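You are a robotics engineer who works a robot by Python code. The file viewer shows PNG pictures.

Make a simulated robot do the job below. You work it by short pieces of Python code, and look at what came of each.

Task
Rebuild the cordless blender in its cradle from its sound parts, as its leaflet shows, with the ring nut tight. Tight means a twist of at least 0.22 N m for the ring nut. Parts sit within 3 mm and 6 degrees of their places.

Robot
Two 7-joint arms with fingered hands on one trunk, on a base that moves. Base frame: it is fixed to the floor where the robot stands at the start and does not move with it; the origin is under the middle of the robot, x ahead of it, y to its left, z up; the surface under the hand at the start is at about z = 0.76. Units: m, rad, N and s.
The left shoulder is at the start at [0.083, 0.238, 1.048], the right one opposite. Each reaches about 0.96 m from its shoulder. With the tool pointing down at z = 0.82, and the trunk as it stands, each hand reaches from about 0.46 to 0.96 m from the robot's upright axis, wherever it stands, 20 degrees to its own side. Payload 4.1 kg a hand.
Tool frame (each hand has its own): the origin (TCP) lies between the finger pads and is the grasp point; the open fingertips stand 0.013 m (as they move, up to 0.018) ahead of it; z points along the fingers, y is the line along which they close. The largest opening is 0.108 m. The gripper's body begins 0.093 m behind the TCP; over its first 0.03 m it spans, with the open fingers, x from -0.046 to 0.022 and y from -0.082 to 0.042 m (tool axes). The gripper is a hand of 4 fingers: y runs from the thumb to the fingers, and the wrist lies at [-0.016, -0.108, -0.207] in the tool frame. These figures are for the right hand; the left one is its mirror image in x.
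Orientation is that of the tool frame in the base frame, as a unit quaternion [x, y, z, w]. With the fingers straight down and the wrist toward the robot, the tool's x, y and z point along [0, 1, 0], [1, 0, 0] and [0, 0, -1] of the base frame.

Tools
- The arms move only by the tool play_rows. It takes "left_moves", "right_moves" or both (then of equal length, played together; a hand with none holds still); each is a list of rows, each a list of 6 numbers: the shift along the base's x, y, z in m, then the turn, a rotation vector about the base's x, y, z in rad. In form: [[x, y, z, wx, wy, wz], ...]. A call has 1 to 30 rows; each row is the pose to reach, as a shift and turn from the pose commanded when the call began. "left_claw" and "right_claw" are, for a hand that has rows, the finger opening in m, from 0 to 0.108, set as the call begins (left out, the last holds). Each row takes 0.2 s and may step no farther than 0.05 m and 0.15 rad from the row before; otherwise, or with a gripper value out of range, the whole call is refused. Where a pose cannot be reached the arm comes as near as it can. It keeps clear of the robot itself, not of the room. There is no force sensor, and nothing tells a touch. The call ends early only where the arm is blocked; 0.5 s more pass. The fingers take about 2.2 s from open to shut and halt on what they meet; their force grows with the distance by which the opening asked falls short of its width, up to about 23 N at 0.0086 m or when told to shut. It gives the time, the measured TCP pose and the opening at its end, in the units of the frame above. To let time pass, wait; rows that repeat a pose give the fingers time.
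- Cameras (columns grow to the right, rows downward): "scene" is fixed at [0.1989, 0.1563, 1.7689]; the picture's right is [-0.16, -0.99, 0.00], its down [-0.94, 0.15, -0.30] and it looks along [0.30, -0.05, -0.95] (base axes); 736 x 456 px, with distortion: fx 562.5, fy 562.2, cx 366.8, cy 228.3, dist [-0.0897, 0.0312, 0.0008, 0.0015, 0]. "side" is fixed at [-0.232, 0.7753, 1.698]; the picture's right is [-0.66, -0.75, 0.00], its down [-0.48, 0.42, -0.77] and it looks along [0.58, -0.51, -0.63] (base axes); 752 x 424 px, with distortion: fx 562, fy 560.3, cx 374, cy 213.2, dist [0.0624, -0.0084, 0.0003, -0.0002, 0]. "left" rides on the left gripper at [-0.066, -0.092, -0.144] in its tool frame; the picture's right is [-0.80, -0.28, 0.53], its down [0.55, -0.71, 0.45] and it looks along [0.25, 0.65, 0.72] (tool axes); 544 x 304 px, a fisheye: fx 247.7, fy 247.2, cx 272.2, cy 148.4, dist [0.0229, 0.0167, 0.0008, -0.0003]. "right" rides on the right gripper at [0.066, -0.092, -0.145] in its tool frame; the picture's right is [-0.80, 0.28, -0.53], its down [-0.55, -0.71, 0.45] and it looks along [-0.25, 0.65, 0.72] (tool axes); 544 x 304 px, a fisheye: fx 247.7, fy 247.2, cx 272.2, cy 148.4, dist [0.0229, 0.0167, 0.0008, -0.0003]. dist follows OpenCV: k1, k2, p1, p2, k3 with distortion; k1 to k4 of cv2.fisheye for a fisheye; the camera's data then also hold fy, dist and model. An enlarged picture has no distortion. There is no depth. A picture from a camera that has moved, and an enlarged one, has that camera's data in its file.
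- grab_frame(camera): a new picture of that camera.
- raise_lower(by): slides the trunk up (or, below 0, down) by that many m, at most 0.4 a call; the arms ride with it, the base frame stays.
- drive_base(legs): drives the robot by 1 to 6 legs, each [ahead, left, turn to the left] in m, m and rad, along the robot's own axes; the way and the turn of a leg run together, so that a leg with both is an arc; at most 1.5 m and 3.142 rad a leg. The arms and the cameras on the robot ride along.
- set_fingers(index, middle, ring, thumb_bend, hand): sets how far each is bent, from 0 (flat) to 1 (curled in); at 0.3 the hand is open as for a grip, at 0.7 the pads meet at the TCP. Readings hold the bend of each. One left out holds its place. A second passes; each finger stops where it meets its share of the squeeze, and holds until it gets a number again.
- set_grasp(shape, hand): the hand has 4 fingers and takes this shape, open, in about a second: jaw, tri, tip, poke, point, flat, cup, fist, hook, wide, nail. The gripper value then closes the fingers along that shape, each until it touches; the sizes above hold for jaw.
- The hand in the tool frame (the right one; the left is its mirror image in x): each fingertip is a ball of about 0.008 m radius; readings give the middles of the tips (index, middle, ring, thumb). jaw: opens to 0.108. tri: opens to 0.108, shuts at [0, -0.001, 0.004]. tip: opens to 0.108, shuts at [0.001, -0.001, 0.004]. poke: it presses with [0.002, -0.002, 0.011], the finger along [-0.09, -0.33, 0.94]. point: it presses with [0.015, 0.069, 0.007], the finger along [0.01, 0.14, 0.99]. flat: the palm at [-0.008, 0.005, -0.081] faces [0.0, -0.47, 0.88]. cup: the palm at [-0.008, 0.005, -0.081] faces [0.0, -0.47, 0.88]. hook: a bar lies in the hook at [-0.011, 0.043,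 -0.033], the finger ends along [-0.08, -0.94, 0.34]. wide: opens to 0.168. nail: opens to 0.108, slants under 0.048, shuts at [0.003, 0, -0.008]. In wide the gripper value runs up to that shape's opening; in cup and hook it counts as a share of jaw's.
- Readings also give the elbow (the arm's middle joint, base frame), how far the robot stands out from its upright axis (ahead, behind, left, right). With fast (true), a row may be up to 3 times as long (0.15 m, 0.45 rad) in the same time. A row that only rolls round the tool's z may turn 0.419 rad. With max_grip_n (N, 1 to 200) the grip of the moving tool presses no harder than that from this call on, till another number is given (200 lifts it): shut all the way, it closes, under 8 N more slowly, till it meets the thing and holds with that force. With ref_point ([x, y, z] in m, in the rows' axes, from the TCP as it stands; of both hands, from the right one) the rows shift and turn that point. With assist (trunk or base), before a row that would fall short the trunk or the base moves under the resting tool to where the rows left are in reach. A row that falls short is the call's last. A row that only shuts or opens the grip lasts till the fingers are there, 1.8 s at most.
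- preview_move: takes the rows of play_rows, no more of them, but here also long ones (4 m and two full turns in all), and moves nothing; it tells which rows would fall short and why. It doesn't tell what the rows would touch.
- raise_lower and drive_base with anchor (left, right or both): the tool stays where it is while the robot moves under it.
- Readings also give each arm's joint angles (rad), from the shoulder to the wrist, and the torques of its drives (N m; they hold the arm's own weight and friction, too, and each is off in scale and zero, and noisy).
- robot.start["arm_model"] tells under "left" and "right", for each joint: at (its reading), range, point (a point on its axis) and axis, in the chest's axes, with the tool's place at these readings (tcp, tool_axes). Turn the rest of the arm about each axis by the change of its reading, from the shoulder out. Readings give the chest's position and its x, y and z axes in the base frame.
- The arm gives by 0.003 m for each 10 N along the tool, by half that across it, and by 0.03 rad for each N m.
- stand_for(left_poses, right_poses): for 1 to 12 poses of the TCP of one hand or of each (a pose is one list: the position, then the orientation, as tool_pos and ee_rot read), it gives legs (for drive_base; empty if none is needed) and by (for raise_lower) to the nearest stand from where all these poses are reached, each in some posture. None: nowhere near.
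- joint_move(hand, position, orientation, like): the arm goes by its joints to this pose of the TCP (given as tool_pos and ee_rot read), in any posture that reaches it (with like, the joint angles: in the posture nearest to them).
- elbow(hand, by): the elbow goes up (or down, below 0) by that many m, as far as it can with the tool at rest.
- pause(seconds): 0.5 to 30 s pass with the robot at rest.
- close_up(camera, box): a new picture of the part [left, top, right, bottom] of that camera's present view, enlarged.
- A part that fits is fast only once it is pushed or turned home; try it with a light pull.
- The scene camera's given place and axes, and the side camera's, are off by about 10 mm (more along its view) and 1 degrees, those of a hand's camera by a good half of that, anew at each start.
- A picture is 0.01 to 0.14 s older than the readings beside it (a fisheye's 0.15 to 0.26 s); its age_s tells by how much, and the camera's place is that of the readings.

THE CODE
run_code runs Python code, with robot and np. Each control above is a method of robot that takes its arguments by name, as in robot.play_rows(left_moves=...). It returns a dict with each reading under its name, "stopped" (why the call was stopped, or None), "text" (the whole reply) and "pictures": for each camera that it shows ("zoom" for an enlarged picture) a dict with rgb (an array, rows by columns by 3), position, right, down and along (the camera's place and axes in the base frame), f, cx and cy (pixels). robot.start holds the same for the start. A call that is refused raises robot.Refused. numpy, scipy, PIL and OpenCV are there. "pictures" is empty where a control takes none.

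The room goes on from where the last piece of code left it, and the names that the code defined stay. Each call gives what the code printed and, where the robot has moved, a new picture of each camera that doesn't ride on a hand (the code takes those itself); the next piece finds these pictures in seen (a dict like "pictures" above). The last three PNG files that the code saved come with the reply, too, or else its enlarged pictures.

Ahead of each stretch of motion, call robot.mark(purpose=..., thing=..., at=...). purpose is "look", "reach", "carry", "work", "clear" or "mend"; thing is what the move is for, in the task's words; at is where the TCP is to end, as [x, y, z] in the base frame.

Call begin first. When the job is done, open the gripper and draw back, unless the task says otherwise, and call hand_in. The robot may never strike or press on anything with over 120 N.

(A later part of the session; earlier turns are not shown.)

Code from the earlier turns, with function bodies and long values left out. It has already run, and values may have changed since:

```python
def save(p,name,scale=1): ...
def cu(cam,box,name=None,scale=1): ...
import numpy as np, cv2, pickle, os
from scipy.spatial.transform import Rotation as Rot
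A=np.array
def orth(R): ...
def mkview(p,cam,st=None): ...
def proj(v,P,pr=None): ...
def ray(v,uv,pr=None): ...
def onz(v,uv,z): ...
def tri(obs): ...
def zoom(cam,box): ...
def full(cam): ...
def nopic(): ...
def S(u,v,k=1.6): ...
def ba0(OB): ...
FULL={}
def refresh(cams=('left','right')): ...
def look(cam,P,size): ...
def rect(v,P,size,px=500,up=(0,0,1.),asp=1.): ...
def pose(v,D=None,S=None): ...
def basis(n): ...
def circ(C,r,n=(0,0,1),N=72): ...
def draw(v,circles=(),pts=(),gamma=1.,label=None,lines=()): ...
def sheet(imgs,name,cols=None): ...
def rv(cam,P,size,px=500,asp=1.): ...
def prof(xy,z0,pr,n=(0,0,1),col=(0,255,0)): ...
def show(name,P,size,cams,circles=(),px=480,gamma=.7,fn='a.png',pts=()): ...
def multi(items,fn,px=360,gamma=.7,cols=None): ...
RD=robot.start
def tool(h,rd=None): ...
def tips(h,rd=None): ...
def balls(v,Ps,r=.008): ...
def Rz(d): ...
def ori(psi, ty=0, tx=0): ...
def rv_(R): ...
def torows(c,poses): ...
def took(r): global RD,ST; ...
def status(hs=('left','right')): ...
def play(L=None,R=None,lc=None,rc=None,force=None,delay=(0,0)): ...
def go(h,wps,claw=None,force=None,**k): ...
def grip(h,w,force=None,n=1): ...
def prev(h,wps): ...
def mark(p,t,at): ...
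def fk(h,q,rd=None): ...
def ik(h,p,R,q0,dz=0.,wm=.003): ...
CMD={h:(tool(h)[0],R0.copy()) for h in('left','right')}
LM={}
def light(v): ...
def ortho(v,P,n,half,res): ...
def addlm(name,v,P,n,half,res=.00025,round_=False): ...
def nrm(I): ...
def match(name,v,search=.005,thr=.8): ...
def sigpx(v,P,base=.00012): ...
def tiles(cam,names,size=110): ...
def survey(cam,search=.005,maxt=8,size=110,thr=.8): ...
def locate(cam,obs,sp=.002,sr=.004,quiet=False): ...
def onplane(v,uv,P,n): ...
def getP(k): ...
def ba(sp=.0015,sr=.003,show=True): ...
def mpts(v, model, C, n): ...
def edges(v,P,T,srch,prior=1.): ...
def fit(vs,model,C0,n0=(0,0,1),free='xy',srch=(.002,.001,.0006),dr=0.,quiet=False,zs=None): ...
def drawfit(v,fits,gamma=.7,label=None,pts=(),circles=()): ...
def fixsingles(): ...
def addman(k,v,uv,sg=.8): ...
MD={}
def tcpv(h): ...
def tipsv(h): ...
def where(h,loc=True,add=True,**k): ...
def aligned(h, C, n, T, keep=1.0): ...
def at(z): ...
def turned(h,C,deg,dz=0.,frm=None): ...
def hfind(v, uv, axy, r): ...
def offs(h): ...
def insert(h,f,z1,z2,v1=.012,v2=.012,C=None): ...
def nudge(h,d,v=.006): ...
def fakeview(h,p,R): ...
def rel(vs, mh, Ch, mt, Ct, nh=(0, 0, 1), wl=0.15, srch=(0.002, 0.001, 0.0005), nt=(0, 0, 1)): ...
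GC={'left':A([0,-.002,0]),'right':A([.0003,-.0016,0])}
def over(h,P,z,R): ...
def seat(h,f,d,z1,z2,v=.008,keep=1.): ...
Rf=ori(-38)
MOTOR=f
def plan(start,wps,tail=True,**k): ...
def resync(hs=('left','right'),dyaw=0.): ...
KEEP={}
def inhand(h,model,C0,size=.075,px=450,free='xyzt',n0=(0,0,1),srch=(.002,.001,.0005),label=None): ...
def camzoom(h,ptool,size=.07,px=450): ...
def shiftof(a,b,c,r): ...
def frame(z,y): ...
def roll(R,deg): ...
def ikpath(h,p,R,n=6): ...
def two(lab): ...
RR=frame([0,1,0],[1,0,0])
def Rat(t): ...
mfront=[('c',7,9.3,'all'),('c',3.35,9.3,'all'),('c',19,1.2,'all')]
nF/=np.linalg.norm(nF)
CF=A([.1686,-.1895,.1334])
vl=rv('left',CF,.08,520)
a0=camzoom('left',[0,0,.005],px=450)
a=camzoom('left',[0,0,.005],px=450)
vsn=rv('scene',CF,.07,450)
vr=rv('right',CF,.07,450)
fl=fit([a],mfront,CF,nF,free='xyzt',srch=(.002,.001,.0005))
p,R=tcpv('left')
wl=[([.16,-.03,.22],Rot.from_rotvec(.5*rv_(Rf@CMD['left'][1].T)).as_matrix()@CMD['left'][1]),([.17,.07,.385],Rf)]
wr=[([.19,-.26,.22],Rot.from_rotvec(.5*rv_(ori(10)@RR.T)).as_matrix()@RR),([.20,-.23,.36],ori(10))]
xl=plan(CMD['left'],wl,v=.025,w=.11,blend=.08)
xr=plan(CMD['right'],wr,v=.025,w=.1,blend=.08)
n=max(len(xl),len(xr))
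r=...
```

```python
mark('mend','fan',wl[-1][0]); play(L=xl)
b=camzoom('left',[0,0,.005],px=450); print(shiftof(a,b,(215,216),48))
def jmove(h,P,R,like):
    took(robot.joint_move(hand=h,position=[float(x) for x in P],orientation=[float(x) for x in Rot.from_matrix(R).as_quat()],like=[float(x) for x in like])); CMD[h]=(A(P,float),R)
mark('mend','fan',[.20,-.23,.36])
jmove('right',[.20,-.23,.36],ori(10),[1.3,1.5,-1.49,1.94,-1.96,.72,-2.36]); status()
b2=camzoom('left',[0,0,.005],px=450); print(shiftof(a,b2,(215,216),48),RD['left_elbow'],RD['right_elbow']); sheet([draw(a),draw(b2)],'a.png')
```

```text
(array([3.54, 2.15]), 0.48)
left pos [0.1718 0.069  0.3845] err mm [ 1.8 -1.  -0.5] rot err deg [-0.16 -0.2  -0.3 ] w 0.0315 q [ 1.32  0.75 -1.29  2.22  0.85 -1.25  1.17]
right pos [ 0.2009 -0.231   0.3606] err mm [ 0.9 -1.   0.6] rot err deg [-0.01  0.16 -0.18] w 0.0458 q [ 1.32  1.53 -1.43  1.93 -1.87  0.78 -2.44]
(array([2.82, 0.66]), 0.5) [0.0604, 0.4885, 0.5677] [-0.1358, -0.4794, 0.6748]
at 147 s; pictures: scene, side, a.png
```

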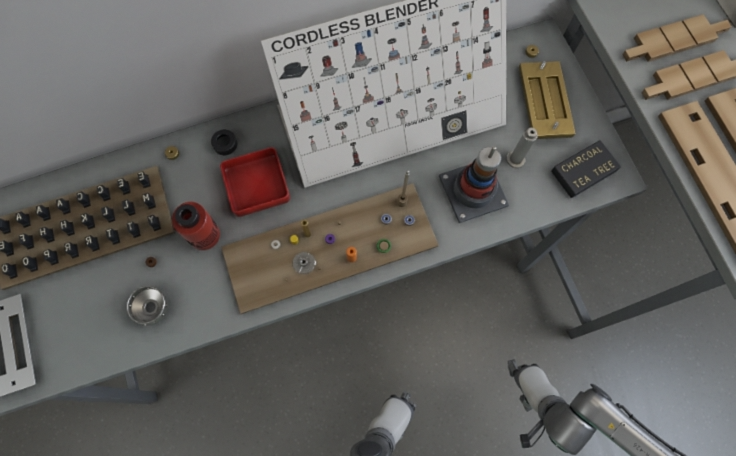

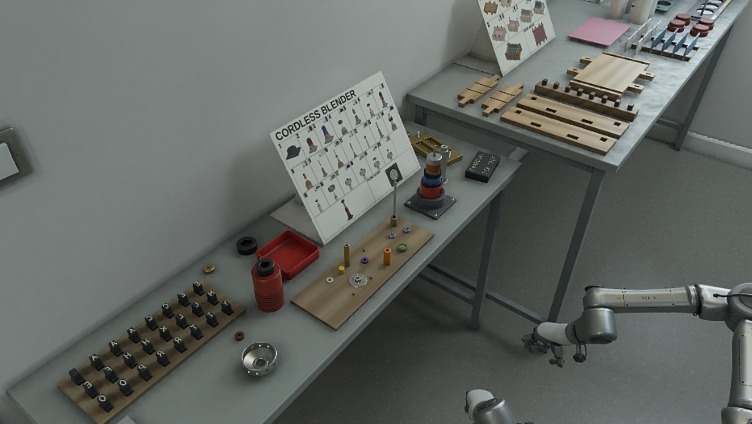

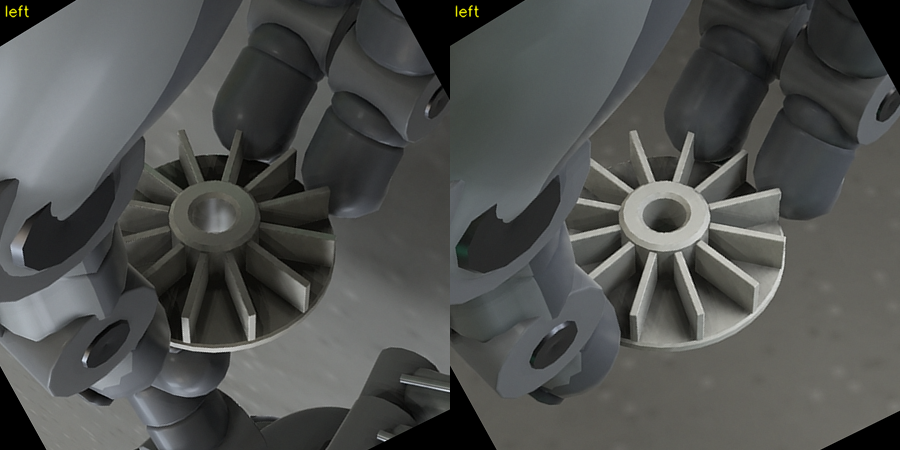

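```python
mark('mend','fan',[.546,-.03,1.005])
took(robot.raise_lower(by=.4)); took(robot.raise_lower(by=.22)); resync(); print(RD['left_width'],RD['left_tool_pos'],RD['right_tool_pos'])
x,y,h0=RD['robot x, y, heading']
if RD['left_width']>.029 and RD['left_tool_pos'][2]>.99:
    took(robot.drive_base(legs=[[-x-.005,-y,-h0]])); print(RD['robot x, y, heading']); resync(dyaw=RD['robot x, y, heading'][2]-h0); status()
    b=camzoom('left',[0,0,.005],px=450); print(shiftof(b2,b,(215,216),48)); where('left',search=.008); where('right',search=.008)
    sheet([draw(b),FULL['right']['rgb']],'a.png')
```

```text
0.0302 [0.1717, 0.0696, 1.0022] [0.201, -0.2309, 0.9786]
[-0.0075, -0.001, 0.009]
left pos [ 0.5444 -0.0297  1.0049] err mm [0. 0. 0.] rot err deg [-0.05 -0.15 -0.58] w 0.0299 q [ 1.32  0.75 -1.29  2.23  0.85 -1.25  1.17]
right pos [ 0.5759 -0.3299  0.9804] err mm [0. 0. 0.] rot err deg [-0.03  0.32 -0.65] w 0.0458 q [ 1.31  1.53 -1.42  1.94 -1.87  0.78 -2.43]
(array([-1.09,  1.27]), 0.97)
locate ('left', 63) n 18 in 18 med 0.26 corr mm [ 1.6 -0.4 -0.7] deg [0.02 0.05 0.01] sd mm [0.29 0.26 0.23]
left vis [ 0.5452 -0.0305  1.0032] vis-cmd [ 0.8 -0.8 -1.7] [-0.03 -0.11 -0.53] read-cmd [0. 0. 0.] [-0.05 -0.15 -0.58] w 0.0299
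locate ('right', 63) n 19 in 19 med 0.45 corr mm [ 0.2 -1.3 -0.3] deg [ 0.01 -0.03  0.01] sd mm [0.39 0.29 0.35]
right vis [ 0.5757 -0.3299  0.9783] vis-cmd [-0.2  0.  -2.1] [ 0.04  0.25 -0.62] read-cmd [0. 0. 0.] [-0.03  0.32 -0.65] w 0.0458
at 159 s; pictures: scene, side, a.png
```

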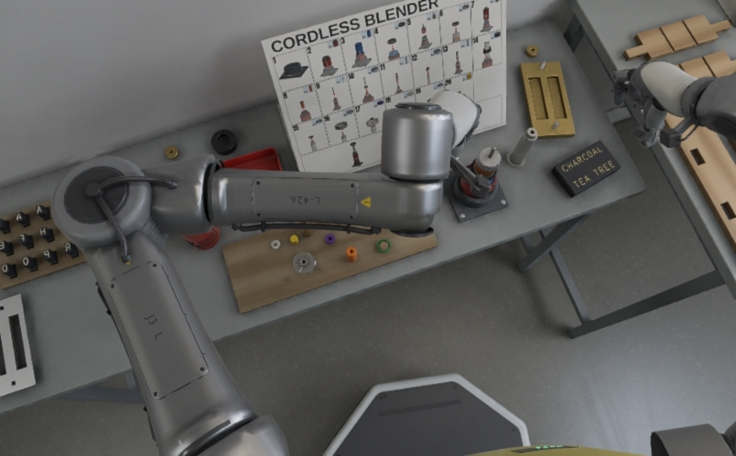

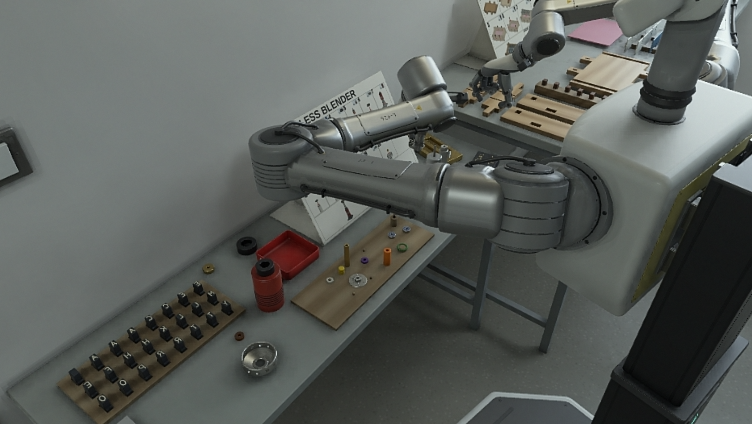

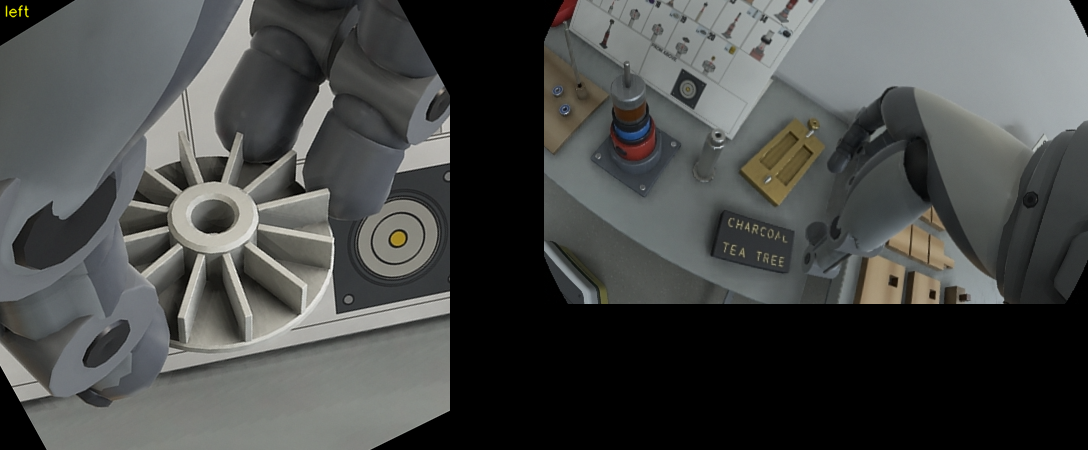

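```python
LM['batt']['on']=False
p,R=tcpv('left'); C=p+R@A([.0008,-.0015,.0115]); AXY=A([.5668,-.118])
w=aligned('left',C,[0,0,1],at(.956)); mark('carry','fan',w[0])
go('left',[(w[0]+[0,0,.025],w[1]),w],v=.02,blend=.02)
p,R=where('left'); where('right')
vs=[rv(c,at(.951),.065,600) for c in('left','right')]
MD['fan']=[('c',19,.4,'near'),('c',7,9.3,'all'),('c',3.35,9.3,'all')]
f=fit(vs,MD['fan'],at(.956),free='xyzt'); print('in tool',R.T@(f[0]-p))
ms=[('s',3,53,78),('c',19,49,'near'),('c',19,49,'far')]
d,F=rel(vs,MD['fan'],f[0],ms,MOTOR[0],nh=f[1])
sheet([drawfit(v,x,gamma=.8) for v,x in zip(vs,F)],'a.png')
```

```text
locate ('left', 64) n 10 in 10 med 0.39 corr mm [-0.3 -0.7 -0. ] deg [0.08 0.02 0.12] sd mm [0.54 0.48 0.4 ]
left vis [ 0.566  -0.1187  0.9679] vis-cmd [-0.7  0.  -1.3] [-0.05 -0.19 -0.5 ] read-cmd [-1.6  0.1 -1.4] [-0.05 -0.15 -0.58] w 0.0299
locate ('right', 64) n 16 in 16 med 0.41 corr mm [-0.7 -0.7  0.8] deg [-0.04 -0.05 -0.  ] sd mm [0.47 0.36 0.41]
right vis [ 0.5752 -0.3297  0.9793] vis-cmd [-0.7  0.2 -1.1] [-0.01  0.24 -0.64] read-cmd [ 0.3 -0.2 -0.2] [-0.03  0.32 -0.65] w 0.0458
fit [ 0.565  -0.117   0.9571] tilt deg [1.22 1.44] ['left 90%', 'right 87%'] 
in tool [ 0.0008 -0.0019  0.0108]
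left held [ 0.5649 -0.117   0.9571] 93% target [ 0.5666 -0.1184  0.8607] 44% side -1.32 along -1.78 mm
right held [ 0.5653 -0.1169  0.9571] 93% target [ 0.5668 -0.1182  0.8607] 54% side -2.01 along 0.37 mm
offset mm [-1.52  1.37]
at 162 s; pictures: scene, side, a.png
```

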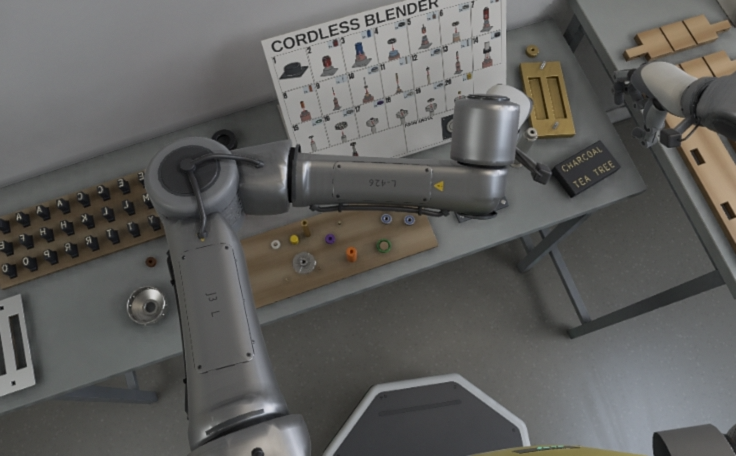

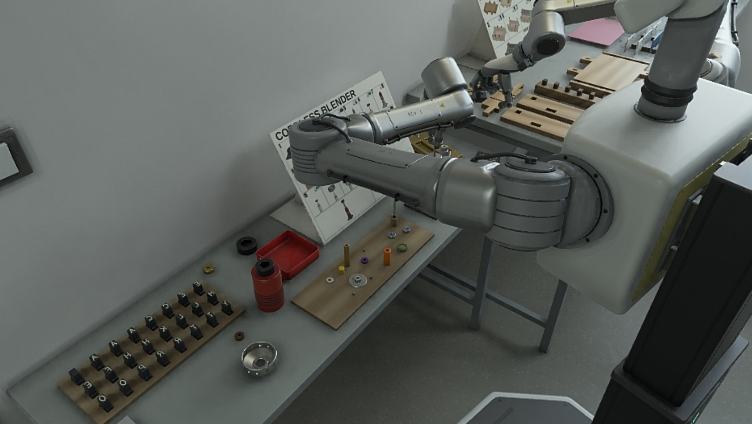

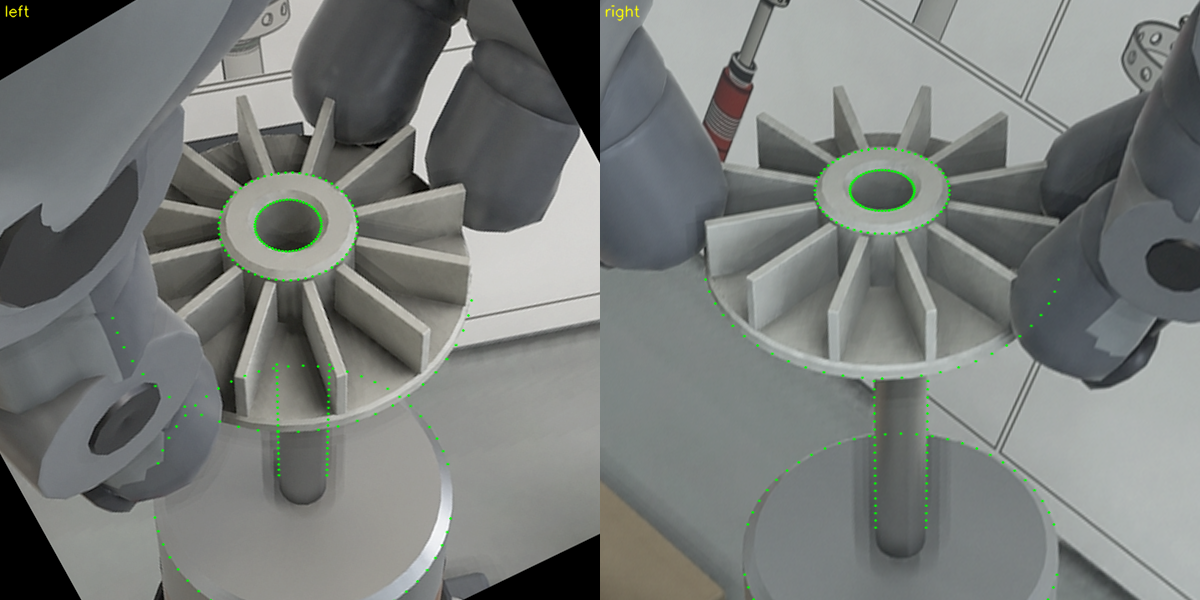

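```python
mark('carry','fan',CMD['left'][0]+[0,0,-.018])
seat('left',f,d,.951,.939,v=.005)
p,R=where('left'); where('right')
vs=[rv(c,at(.94),.065,500) for c in('left','right')]
f=fit(vs,MD['fan'],at(.939),free='xyzt'); print('in tool',R.T@(f[0]-p))
sheet([drawfit(v,[f],gamma=.8) for v in vs],'a.png')
```

```text
dtorque [ 0.09 -0.9  -0.06 -0.03 -0.05 -0.05  0.16]
locate ('left', 65) n 10 in 10 med 0.35 corr mm [-0.1  0.2 -1.1] deg [ 0.04 -0.09  0.08] sd mm [0.49 0.49 0.39]
left vis [ 0.5675 -0.1198  0.9497] vis-cmd [-0.4  0.6 -1.4] [ 0.07 -0.24 -0.55] read-cmd [-1.   0.9 -0.1] [ 0.05 -0.22 -0.53] w 0.0315
locate ('right', 65) n 16 in 16 med 0.36 corr mm [-0.9 -0.8  0.7] deg [-0.02 -0.09  0.02] sd mm [0.44 0.39 0.41]
right vis [ 0.5751 -0.3297  0.9792] vis-cmd [-0.8  0.2 -1.2] [ 0.01  0.2  -0.62] read-cmd [ 0.4 -0.3 -0.3] [-0.03  0.32 -0.65] w 0.0458
fit [ 0.5669 -0.1178  0.9388] tilt deg [ 0.1  -0.62] ['left 93%', 'right 91%'] 
in tool [ 0.0009 -0.0018  0.0109]
at 164 s; pictures: scene, side, a.png
```

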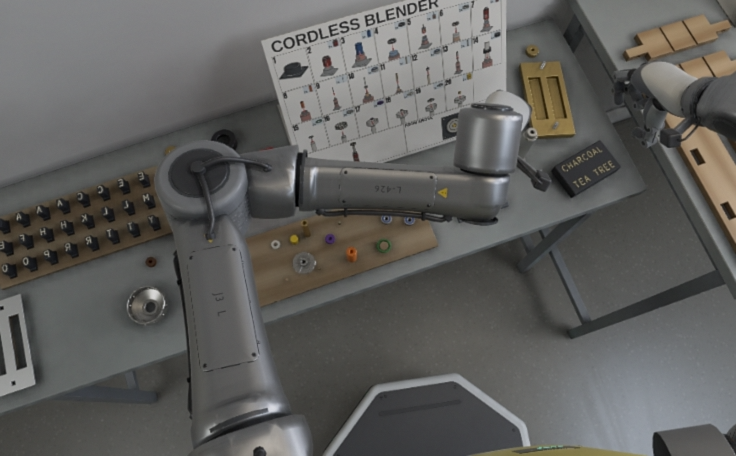

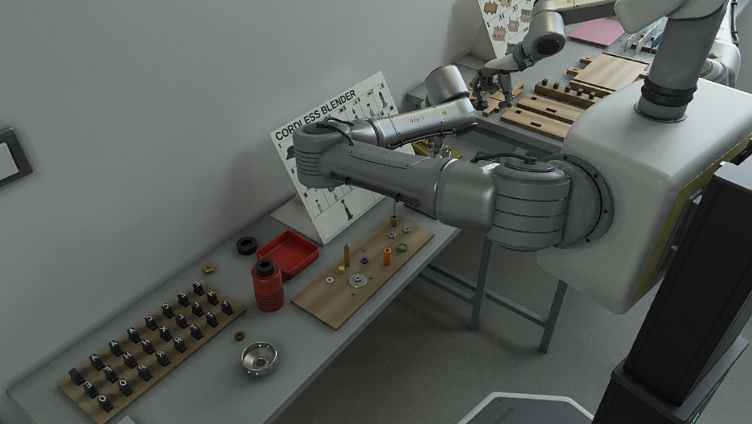

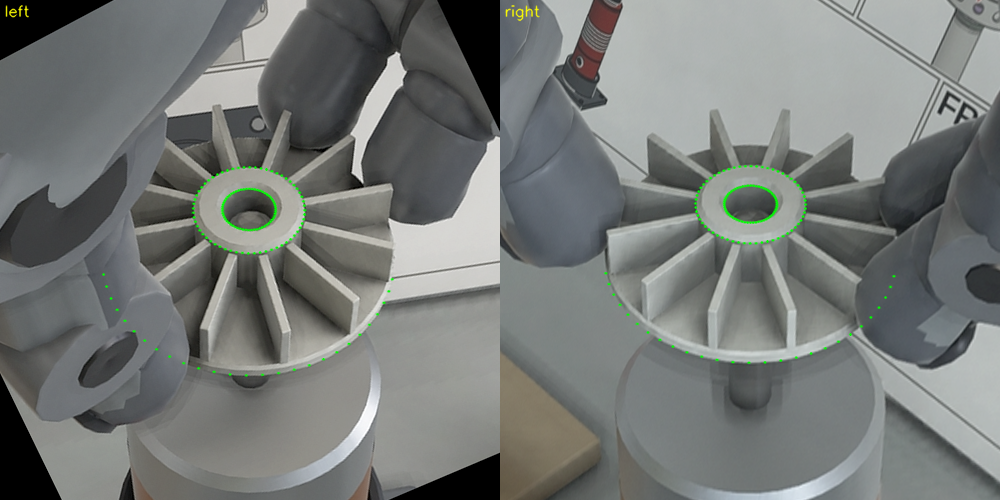

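```python
mark('carry','fan',CMD['left'][0]+[0,0,-.0285]); t0=A(RD['left_joint torques'])
nudge('left',[-.0001,0,.9103-.9388],v=.008); print(A(RD['left_joint torques'])-t0)
p,R=where('left'); where('right')
vs=[rv(c,at(.915),.065,500) for c in('left','right')]
f=fit(vs,MD['fan'],at(.911),free='xyzt'); print('in tool',R.T@(f[0]-p))
sheet([drawfit(v,[f],gamma=.8) for v in vs],'a.png')
# housing, from the open views kept earlier
MD['housing']=[('c',19,114,'far'),('c',9.5,114,'all'),('s',30,5,95),('c',30,1,'near'),('c',30,99,'far'),('c',19,100,'near')]
fH=fit(KEEP['housing'],MD['housing'],[.5478,.3998,.7595],free='xyz',dr=.3); sheet([drawfit(v,[fH]) for v in KEEP['housing']],'b.png')
```

```text
[-1.11  0.56 -0.91  0.34  0.18 -0.02  0.  ]
locate ('left', 66) n 9 in 9 med 0.27 corr mm [-2.  -1.7 -0.2] deg [-0.01 -0.15 -0.02] sd mm [0.37 0.49 0.36]
left vis [ 0.5673 -0.1202  0.9221] vis-cmd [-0.6  0.2 -0.5] [ 0.13 -0.25 -0.56] read-cmd [-1.   0.1  0.4] [ 0.05 -0.22 -0.53] w 0.0318
locate ('right', 66) n 16 in 16 med 0.34 corr mm [-1.  -0.8  0.6] deg [-0.02 -0.11  0.01] sd mm [0.44 0.39 0.4 ]
right vis [ 0.575  -0.3298  0.9792] vis-cmd [-0.9  0.1 -1.2] [ 0.01  0.18 -0.62] read-cmd [ 0.3 -0.3 -0.3] [-0.03  0.32 -0.65] w 0.0458
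fit [ 0.5667 -0.1182  0.9114] tilt deg [0.35 0.74] ['left 64%', 'right 68%'] 
in tool [ 0.0008 -0.0017  0.0107]
fit [0.5491 0.3982 0.7605] tilt deg [ 0. -0.] ['scene 77%', 'side 58%'] r [18.94  9.39 30.02 30.53 28.48 19.92]
at 166 s; pictures: scene, side, a.png, b.png
```

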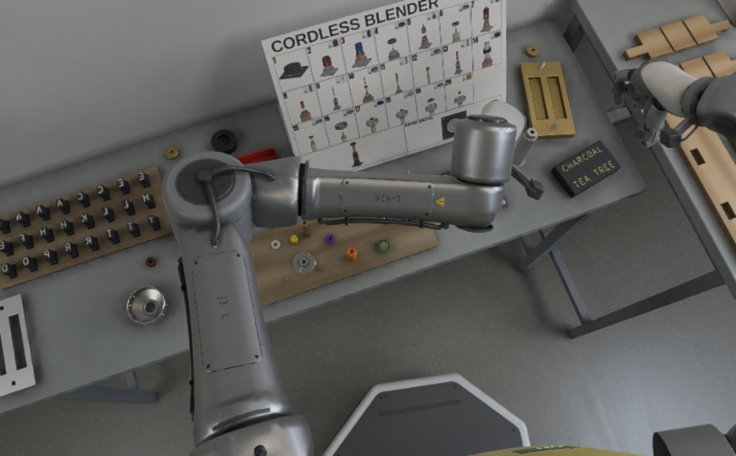

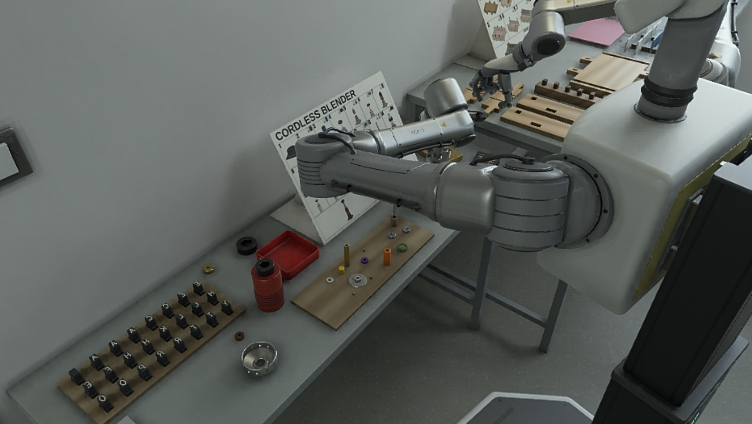

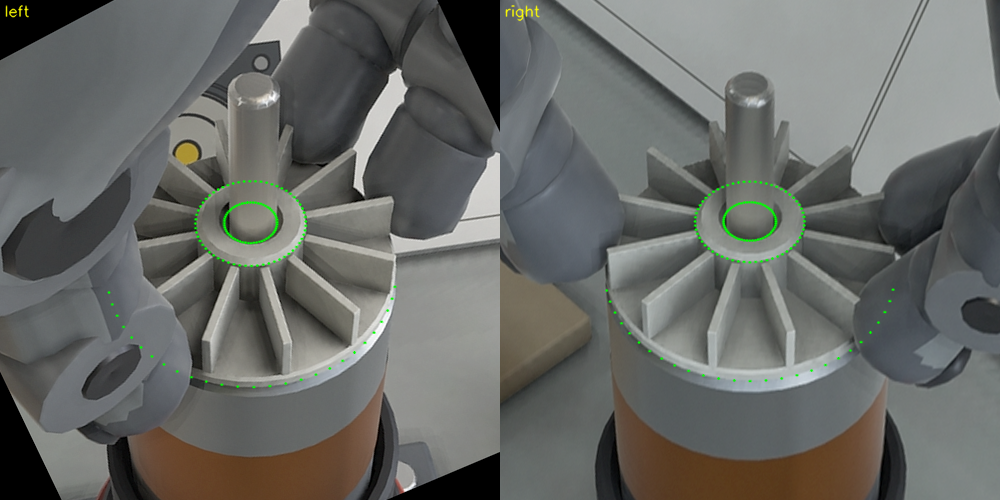

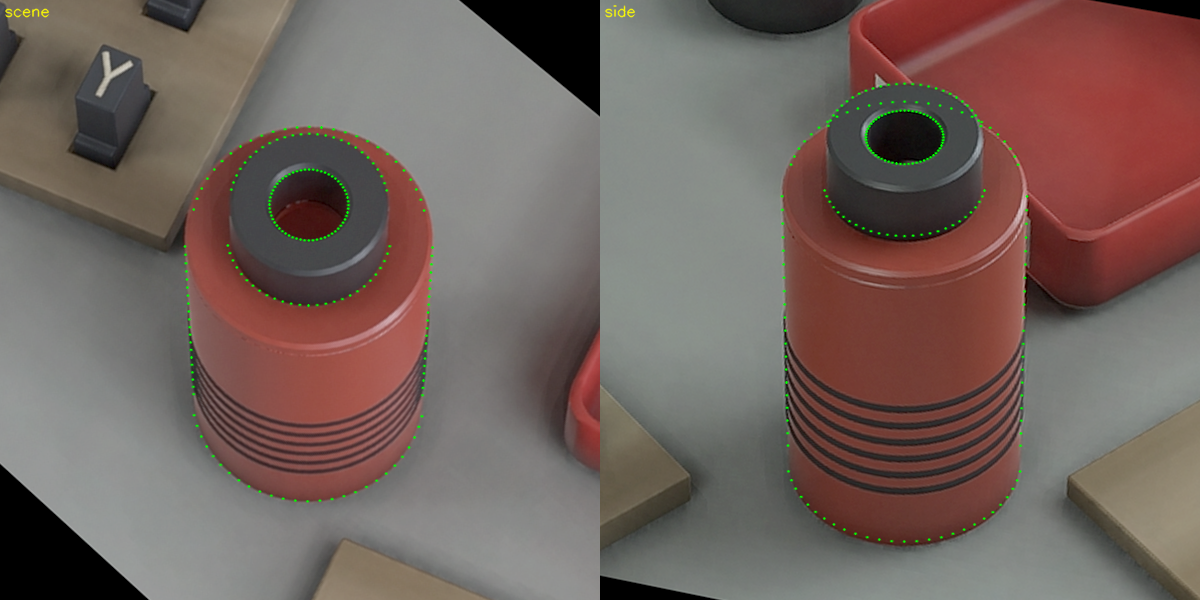

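```python
mark('clear','fan',CMD['left'][0]+[0,0,.06])
grip('left',.046,n=3); c=CMD['left'][0]; Rh=ori(-40); HP=A([.5485,.3990,.7595])
T=A([HP[0],HP[1],.895])-A([-.0005,0,-.001])-Rh@A([0,-.003,0])
mark('reach','upper housing',T)
x=plan(CMD['left'],[(c+[0,0,.06],CMD['left'][1]),([.55,.15,.985],Rh),(T+[0,-.02,.06],Rh),(T,Rh)],blend=.05)
play(L=x[:4]); play(L=x[4:],lc=.076) if False else None
```

```text
at 170 s; pictures: scene, side
```

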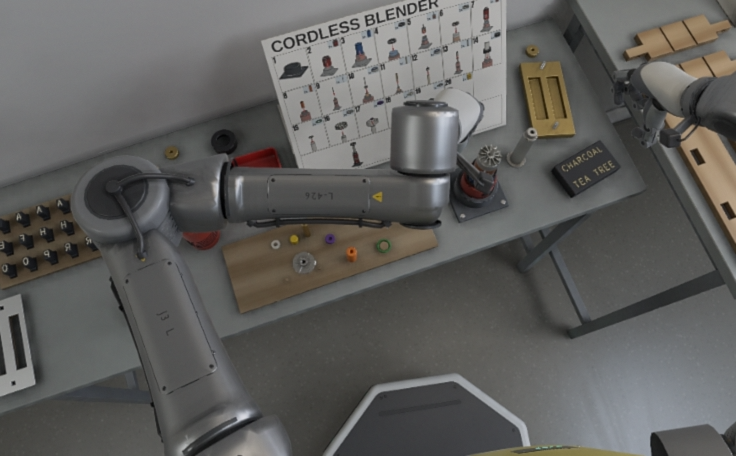

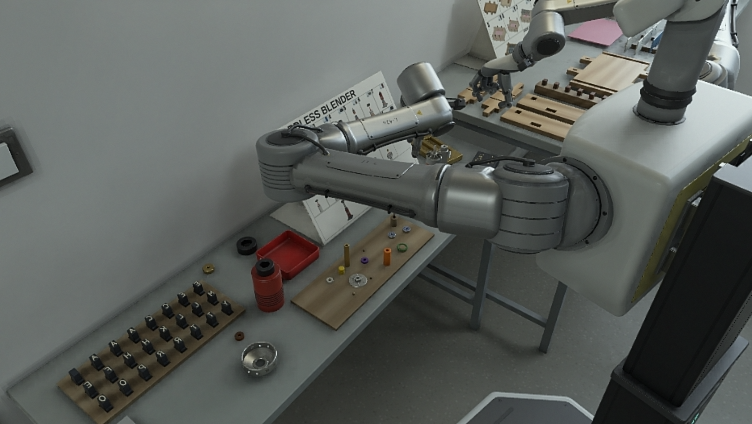

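```python
go('left',[([.55,.2,.985],Rh),(T+[0,-.02,.06],Rh),(T,Rh)],blend=.05,claw=.076)
p,R=where('left'); where('right')
MD['housing']=[('c',19,115,'far'),('c',9.4,115,'all'),('s',30,5,95),('c',30,1,'near'),('c',30,97.5,'far'),('c',19,98.7,'near')]
vs=[rv(c,HP+[0,0,.07],.15,500) for c in('left','scene','side')]
fH=fit(vs[:2],MD['housing'],HP,free='xyz',srch=(.003,.0015,.0006))
ws=[rv(c,at(.89),.13,500) for c in('scene','right')]
f=fit(ws,MD['fan'],at(.9114),free='xyz'); g=fit(ws,[('c',26.5,64.5,'near'),('c',23.4,72.5,'near'),('s',30,35,61),('c',30,63.5,'near')],at(.7675),free='xyz'); CUP=g[0].copy()
sheet([drawfit(v,[fH]) for v in vs],'a.png'); sheet([drawfit(v,[f,g]) for v in ws],'b.png')
```

```text
locate ('left', 69) n 9 in 9 med 0.35 corr mm [-0.6  2.5 -1.4] deg [ 0.04 -0.1   0.05] sd mm [0.45 0.32 0.42]
left vis [0.5506 0.4006 0.8956] vis-cmd [-0.7  3.5 -0.4] [-0.17 -0.04 -0.29] read-cmd [-0.8  0.5 -0.4] [-0.15  0.06 -0.46] w 0.0768
locate ('right', 69) n 19 in 19 med 0.39 corr mm [ 0.4 -0.3  0.7] deg [0.1  0.06 0.01] sd mm [0.42 0.29 0.37]
right vis [ 0.5751 -0.3284  0.9797] vis-cmd [-0.8  1.5 -0.7] [-0.08  0.22 -0.64] read-cmd [-0.2  2.1  0.1] [-0.03  0.32 -0.65] w 0.0458
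fit [0.5491 0.3983 0.7593] tilt deg [0. 0.] ['left 66%', 'scene 83%'] 
fit [ 0.5671 -0.1176  0.9114] tilt deg [0. 0.] ['scene 60%', 'right 67%'] 
fit [ 0.5667 -0.1181  0.7669] tilt deg [-0.  0.] ['scene 84%', 'right 58%']
at 174 s; pictures: scene, side, a.png, b.png
```

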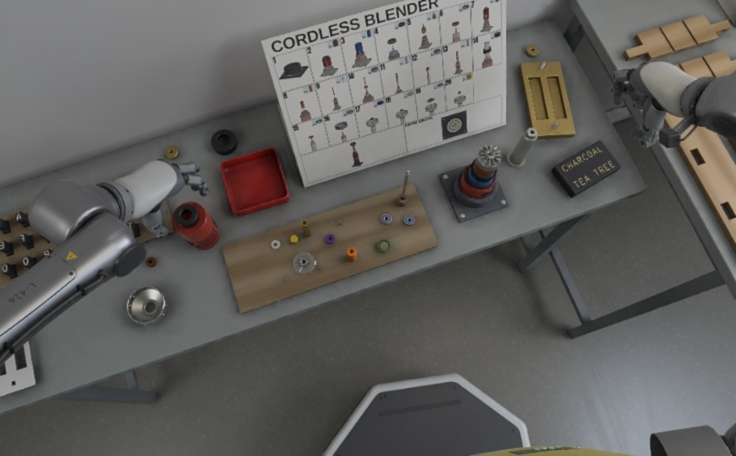

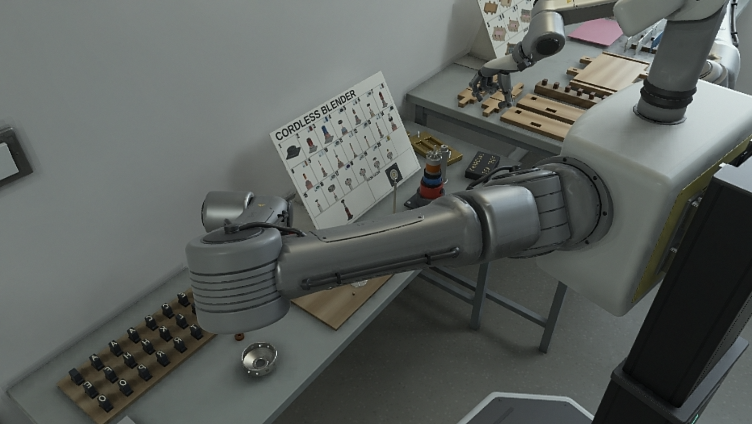

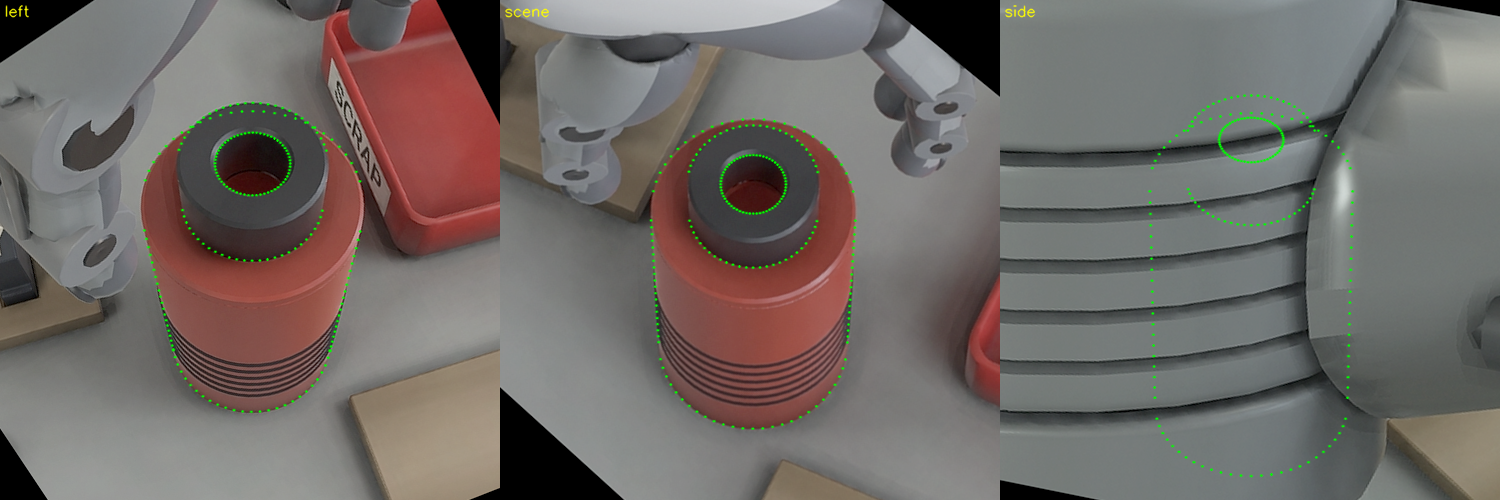

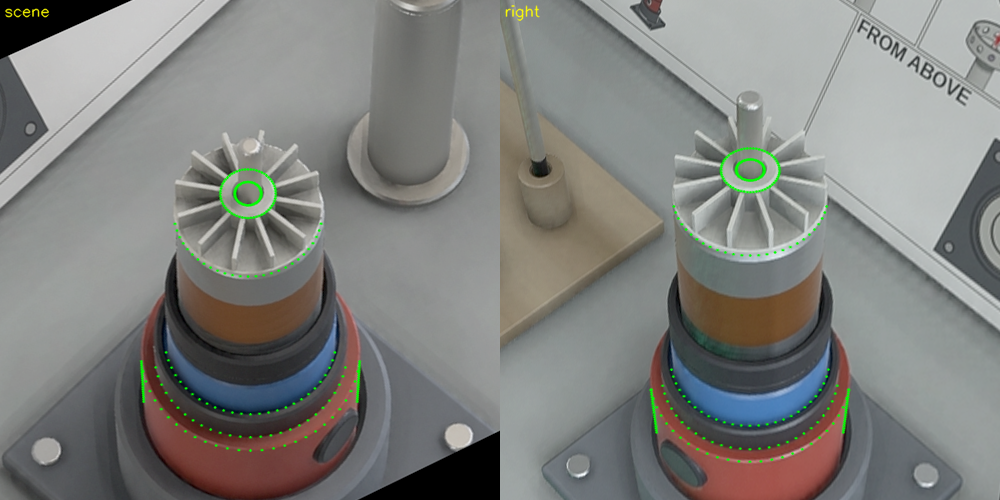

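```python
GC['left']=A([.0003,-.0028,0])
G=over('left',fH[0],.850,Rh); mark('reach','upper housing',G)
go('left',[(G+[0,0,.03],Rh),(G,Rh)],v=.02,blend=.01)
grip('left',0,force=16,n=8); print(RD['left_width'],RD['left_fingertips'])
p,R=where('left')
vs=[rv(c,HP+[0,0,.07],.15,500) for c in('left','scene')]
f1=fit(vs,MD['housing'],fH[0],free='xyt'); print('in tool',R.T@(f1[0]-p))
sheet([drawfit(v,[f1]) for v in vs],'a.png')
```

```text
0.0511 [[-0.0104, 0.0311, 0.0035], [0.0092, 0.0325, 0.0048], [0.0265, -0.0049, -0.0705], [0.0032, -0.0368, 0.003]]
locate ('left', 71) n 5 in 5 med 0.24 corr mm [-0.5  0.2 -0.7] deg [-0.02  0.06  0.07] sd mm [0.51 0.45 0.63]
left vis [0.5513 0.393  0.8499] vis-cmd [-0.5  0.3 -0.5] [-0.19  0.01 -0.32] read-cmd [-1.1 -0.3 -0.7] [-0.26  0.01 -0.46] w 0.0511
fit [0.5506 0.3966 0.7593] tilt deg [0.34 0.05] ['left 39%', 'scene 61%'] 
in tool [ 0.0025 -0.0031  0.0906]
at 178 s; pictures: scene, side, a.png
```

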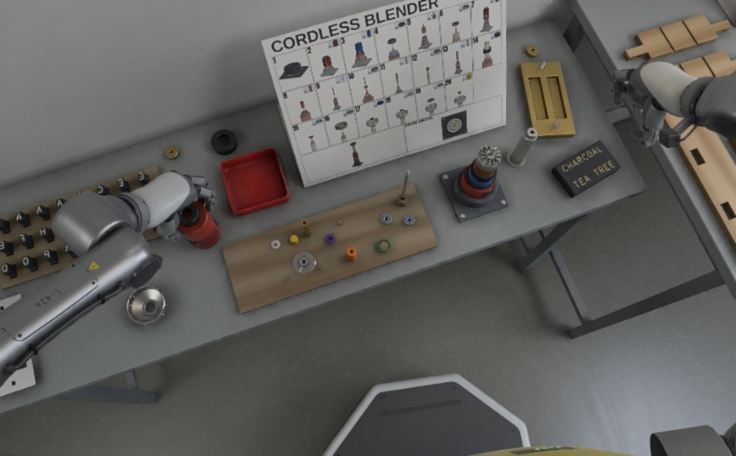

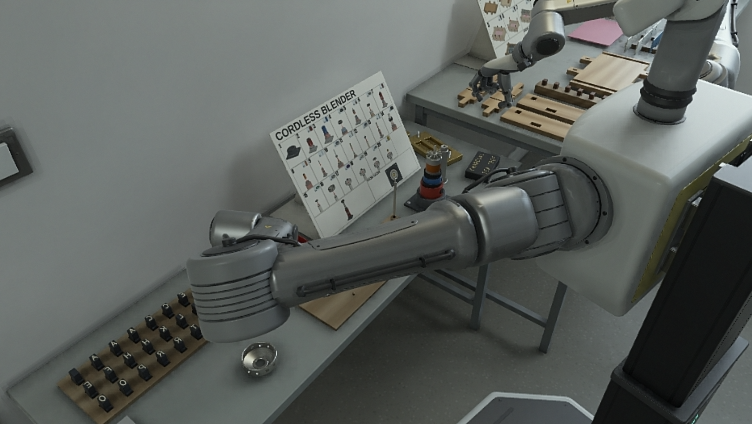

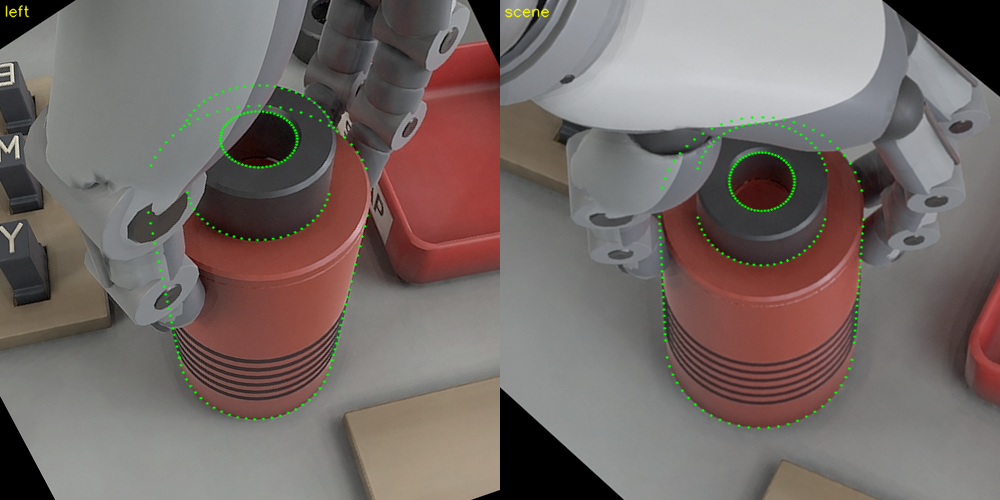

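```python
c=CMD['left'][0]; AXY=CUP[:2].copy()
w=aligned('left',f1[0],f1[1],at(.925)); mark('carry','upper housing',w[0])
x=plan(CMD['left'],[(c+[0,0,.09],Rh),([.55,.15,1.06],w[1]),(w[0]+[0,0,.05],w[1]),w],blend=.03,endslow=2.)
play(L=x); p,R=where('left'); where('right')
ribs=[('c',30,h,'near') for h in(17.5,41.5)]
vs=[rv(c,at(.95),.17,620) for c in('left','right')]
f=fit(vs,MD['housing'],at(.925),free='xyzt',srch=(.003,.0015,.0006)); print('in tool',R.T@(f[0]-p),RD['left_width'])
sheet([drawfit(v,[f,MOTOR]) for v in vs],'a.png')
```

```text
locate ('left', 72) n 9 in 9 med 0.25 corr mm [-0.6 -1.5 -0.6] deg [ 0.1  -0.05  0.19] sd mm [0.64 0.59 0.39]
left vis [ 0.5663 -0.1225  1.0152] vis-cmd [-1.1 -0.4 -0.9] [-0.2  -0.19 -0.61] read-cmd [-0.1  1.  -0.7] [-0.21 -0.12 -0.71] w 0.0505
locate ('right', 72) n 16 in 16 med 0.28 corr mm [ 0.9 -0.1 -0.8] deg [ 0.14 -0.03  0.01] sd mm [0.45 0.4  0.41]
right vis [ 0.5752 -0.3299  0.979 ] vis-cmd [-0.7 -0.  -1.4] [ 0.04  0.21 -0.62] read-cmd [-1.1  0.5 -1.1] [-0.03  0.32 -0.65] w 0.0458
fit [ 0.5653 -0.1193  0.9247] tilt deg [0.4  0.38] ['left 46%', 'right 37%'] 
in tool [ 0.0014 -0.0037  0.0904] 0.0505
at 183 s; pictures: scene, side, a.png
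```

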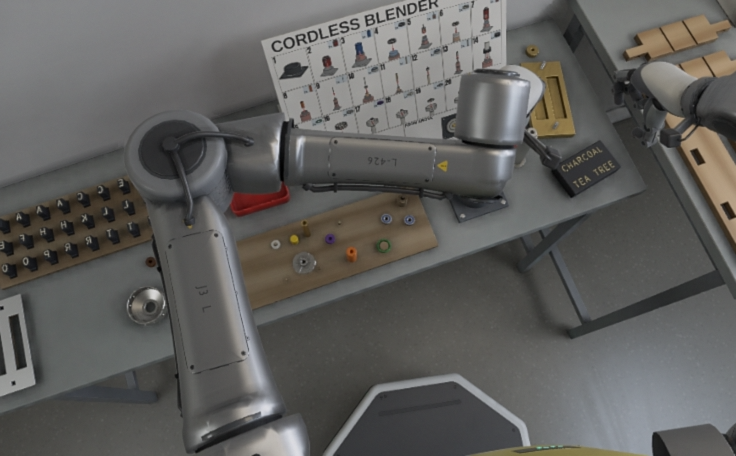

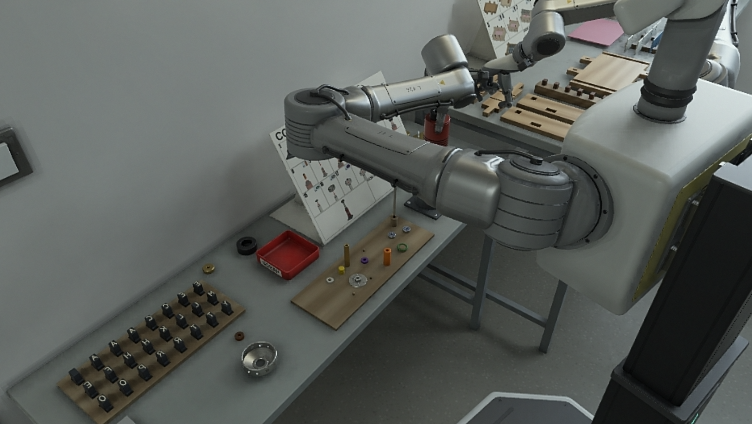

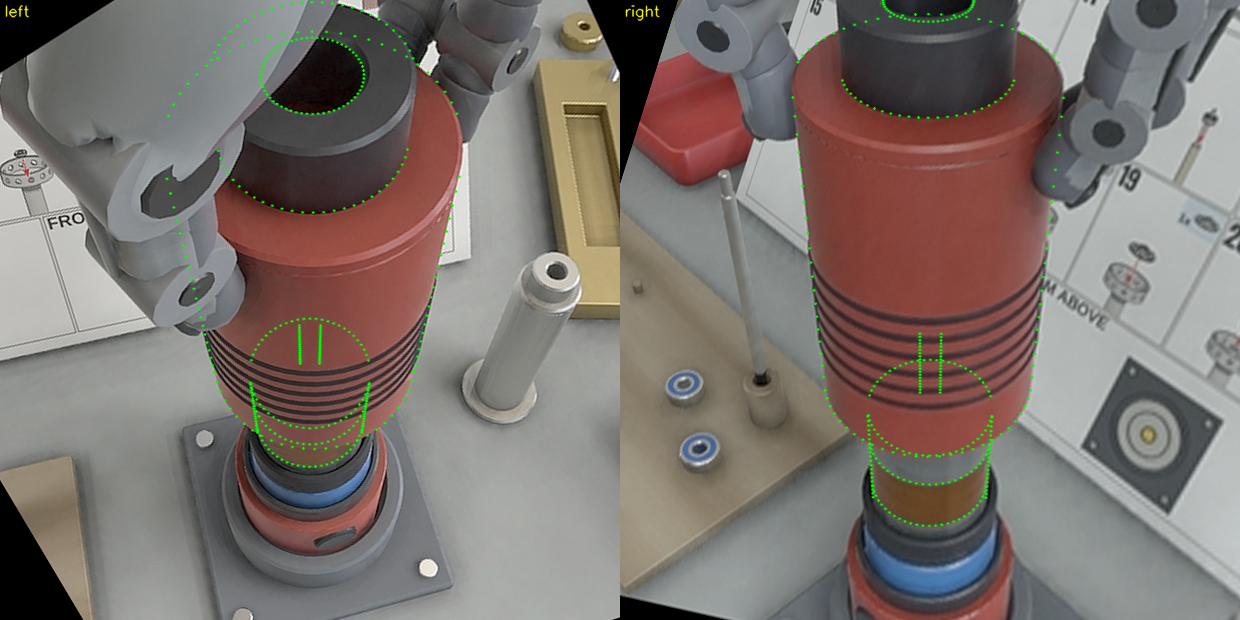

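```python
mark('carry','upper housing',CMD['left'][0]+[0,0,-.08])
seat('left',f,np.r_[f[0][:2]-CUP[:2],0],.915,.8445,v=.018)
p,R=where('left'); where('right')
vs=[rv(c,at(.885),.16,620) for c in('left','right')]
f=fit(vs,MD['housing'],at(.8445),free='xyzt',srch=(.002,.001,.0006)); print('in tool',R.T@(f[0]-p),RD['left_width'])
mc=[('c',26.5,64.5,'near'),('s',30,38,61),('c',30,63.5,'near')]
us=[rv(c,at(.835),.09,450) for c in('left','right')]
d,F=rel(us,[('c',30,1,'near'),('s',30,3,25)],f[0],mc,CUP,nh=f[1],srch=(.001,.0005))
sheet([drawfit(v,x) for v,x in zip(us,F)],'a.png')
```

```text
dtorque [ 0.66 -0.74  0.58  1.53 -0.02 -0.1   0.03]
locate ('left', 73) n 8 in 8 med 0.36 corr mm [ 0.4 -1.5 -0.6] deg [ 0.08 -0.16 -0.  ] sd mm [0.47 0.47 0.41]
left vis [ 0.5675 -0.1212  0.9346] vis-cmd [-0.7  0.4 -1.2] [-0.02 -0.35 -0.65] read-cmd [ 0.1  0.6 -0. ] [-0.14 -0.13 -0.82] w 0.0504
locate ('right', 73) n 13 in 13 med 0.35 corr mm [ 0.9 -0.1 -0.9] deg [ 0.15 -0.04  0.02] sd mm [0.52 0.41 0.46]
right vis [ 0.5752 -0.33    0.9789] vis-cmd [-0.7 -0.1 -1.5] [ 0.05  0.21 -0.61] read-cmd [-1.2  0.4 -1.2] [-0.03  0.32 -0.65] w 0.0458
fit [ 0.5674 -0.1171  0.8442] tilt deg [-0.1  -0.06] ['left 43%', 'right 45%'] 
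in tool [ 0.0014 -0.0036  0.0904] 0.0504
left held [ 0.5672 -0.117   0.8442] 67% target [ 0.5662 -0.1184  0.7669] 86% side -1.40 along 0.87 mm
right held [ 0.5675 -0.1175  0.8442] 68% target [ 0.5665 -0.1187  0.7669] 96% side 0.20 along 1.52 mm
offset mm [1.05 1.34]
at 185 s; pictures: scene, side, a.png
```

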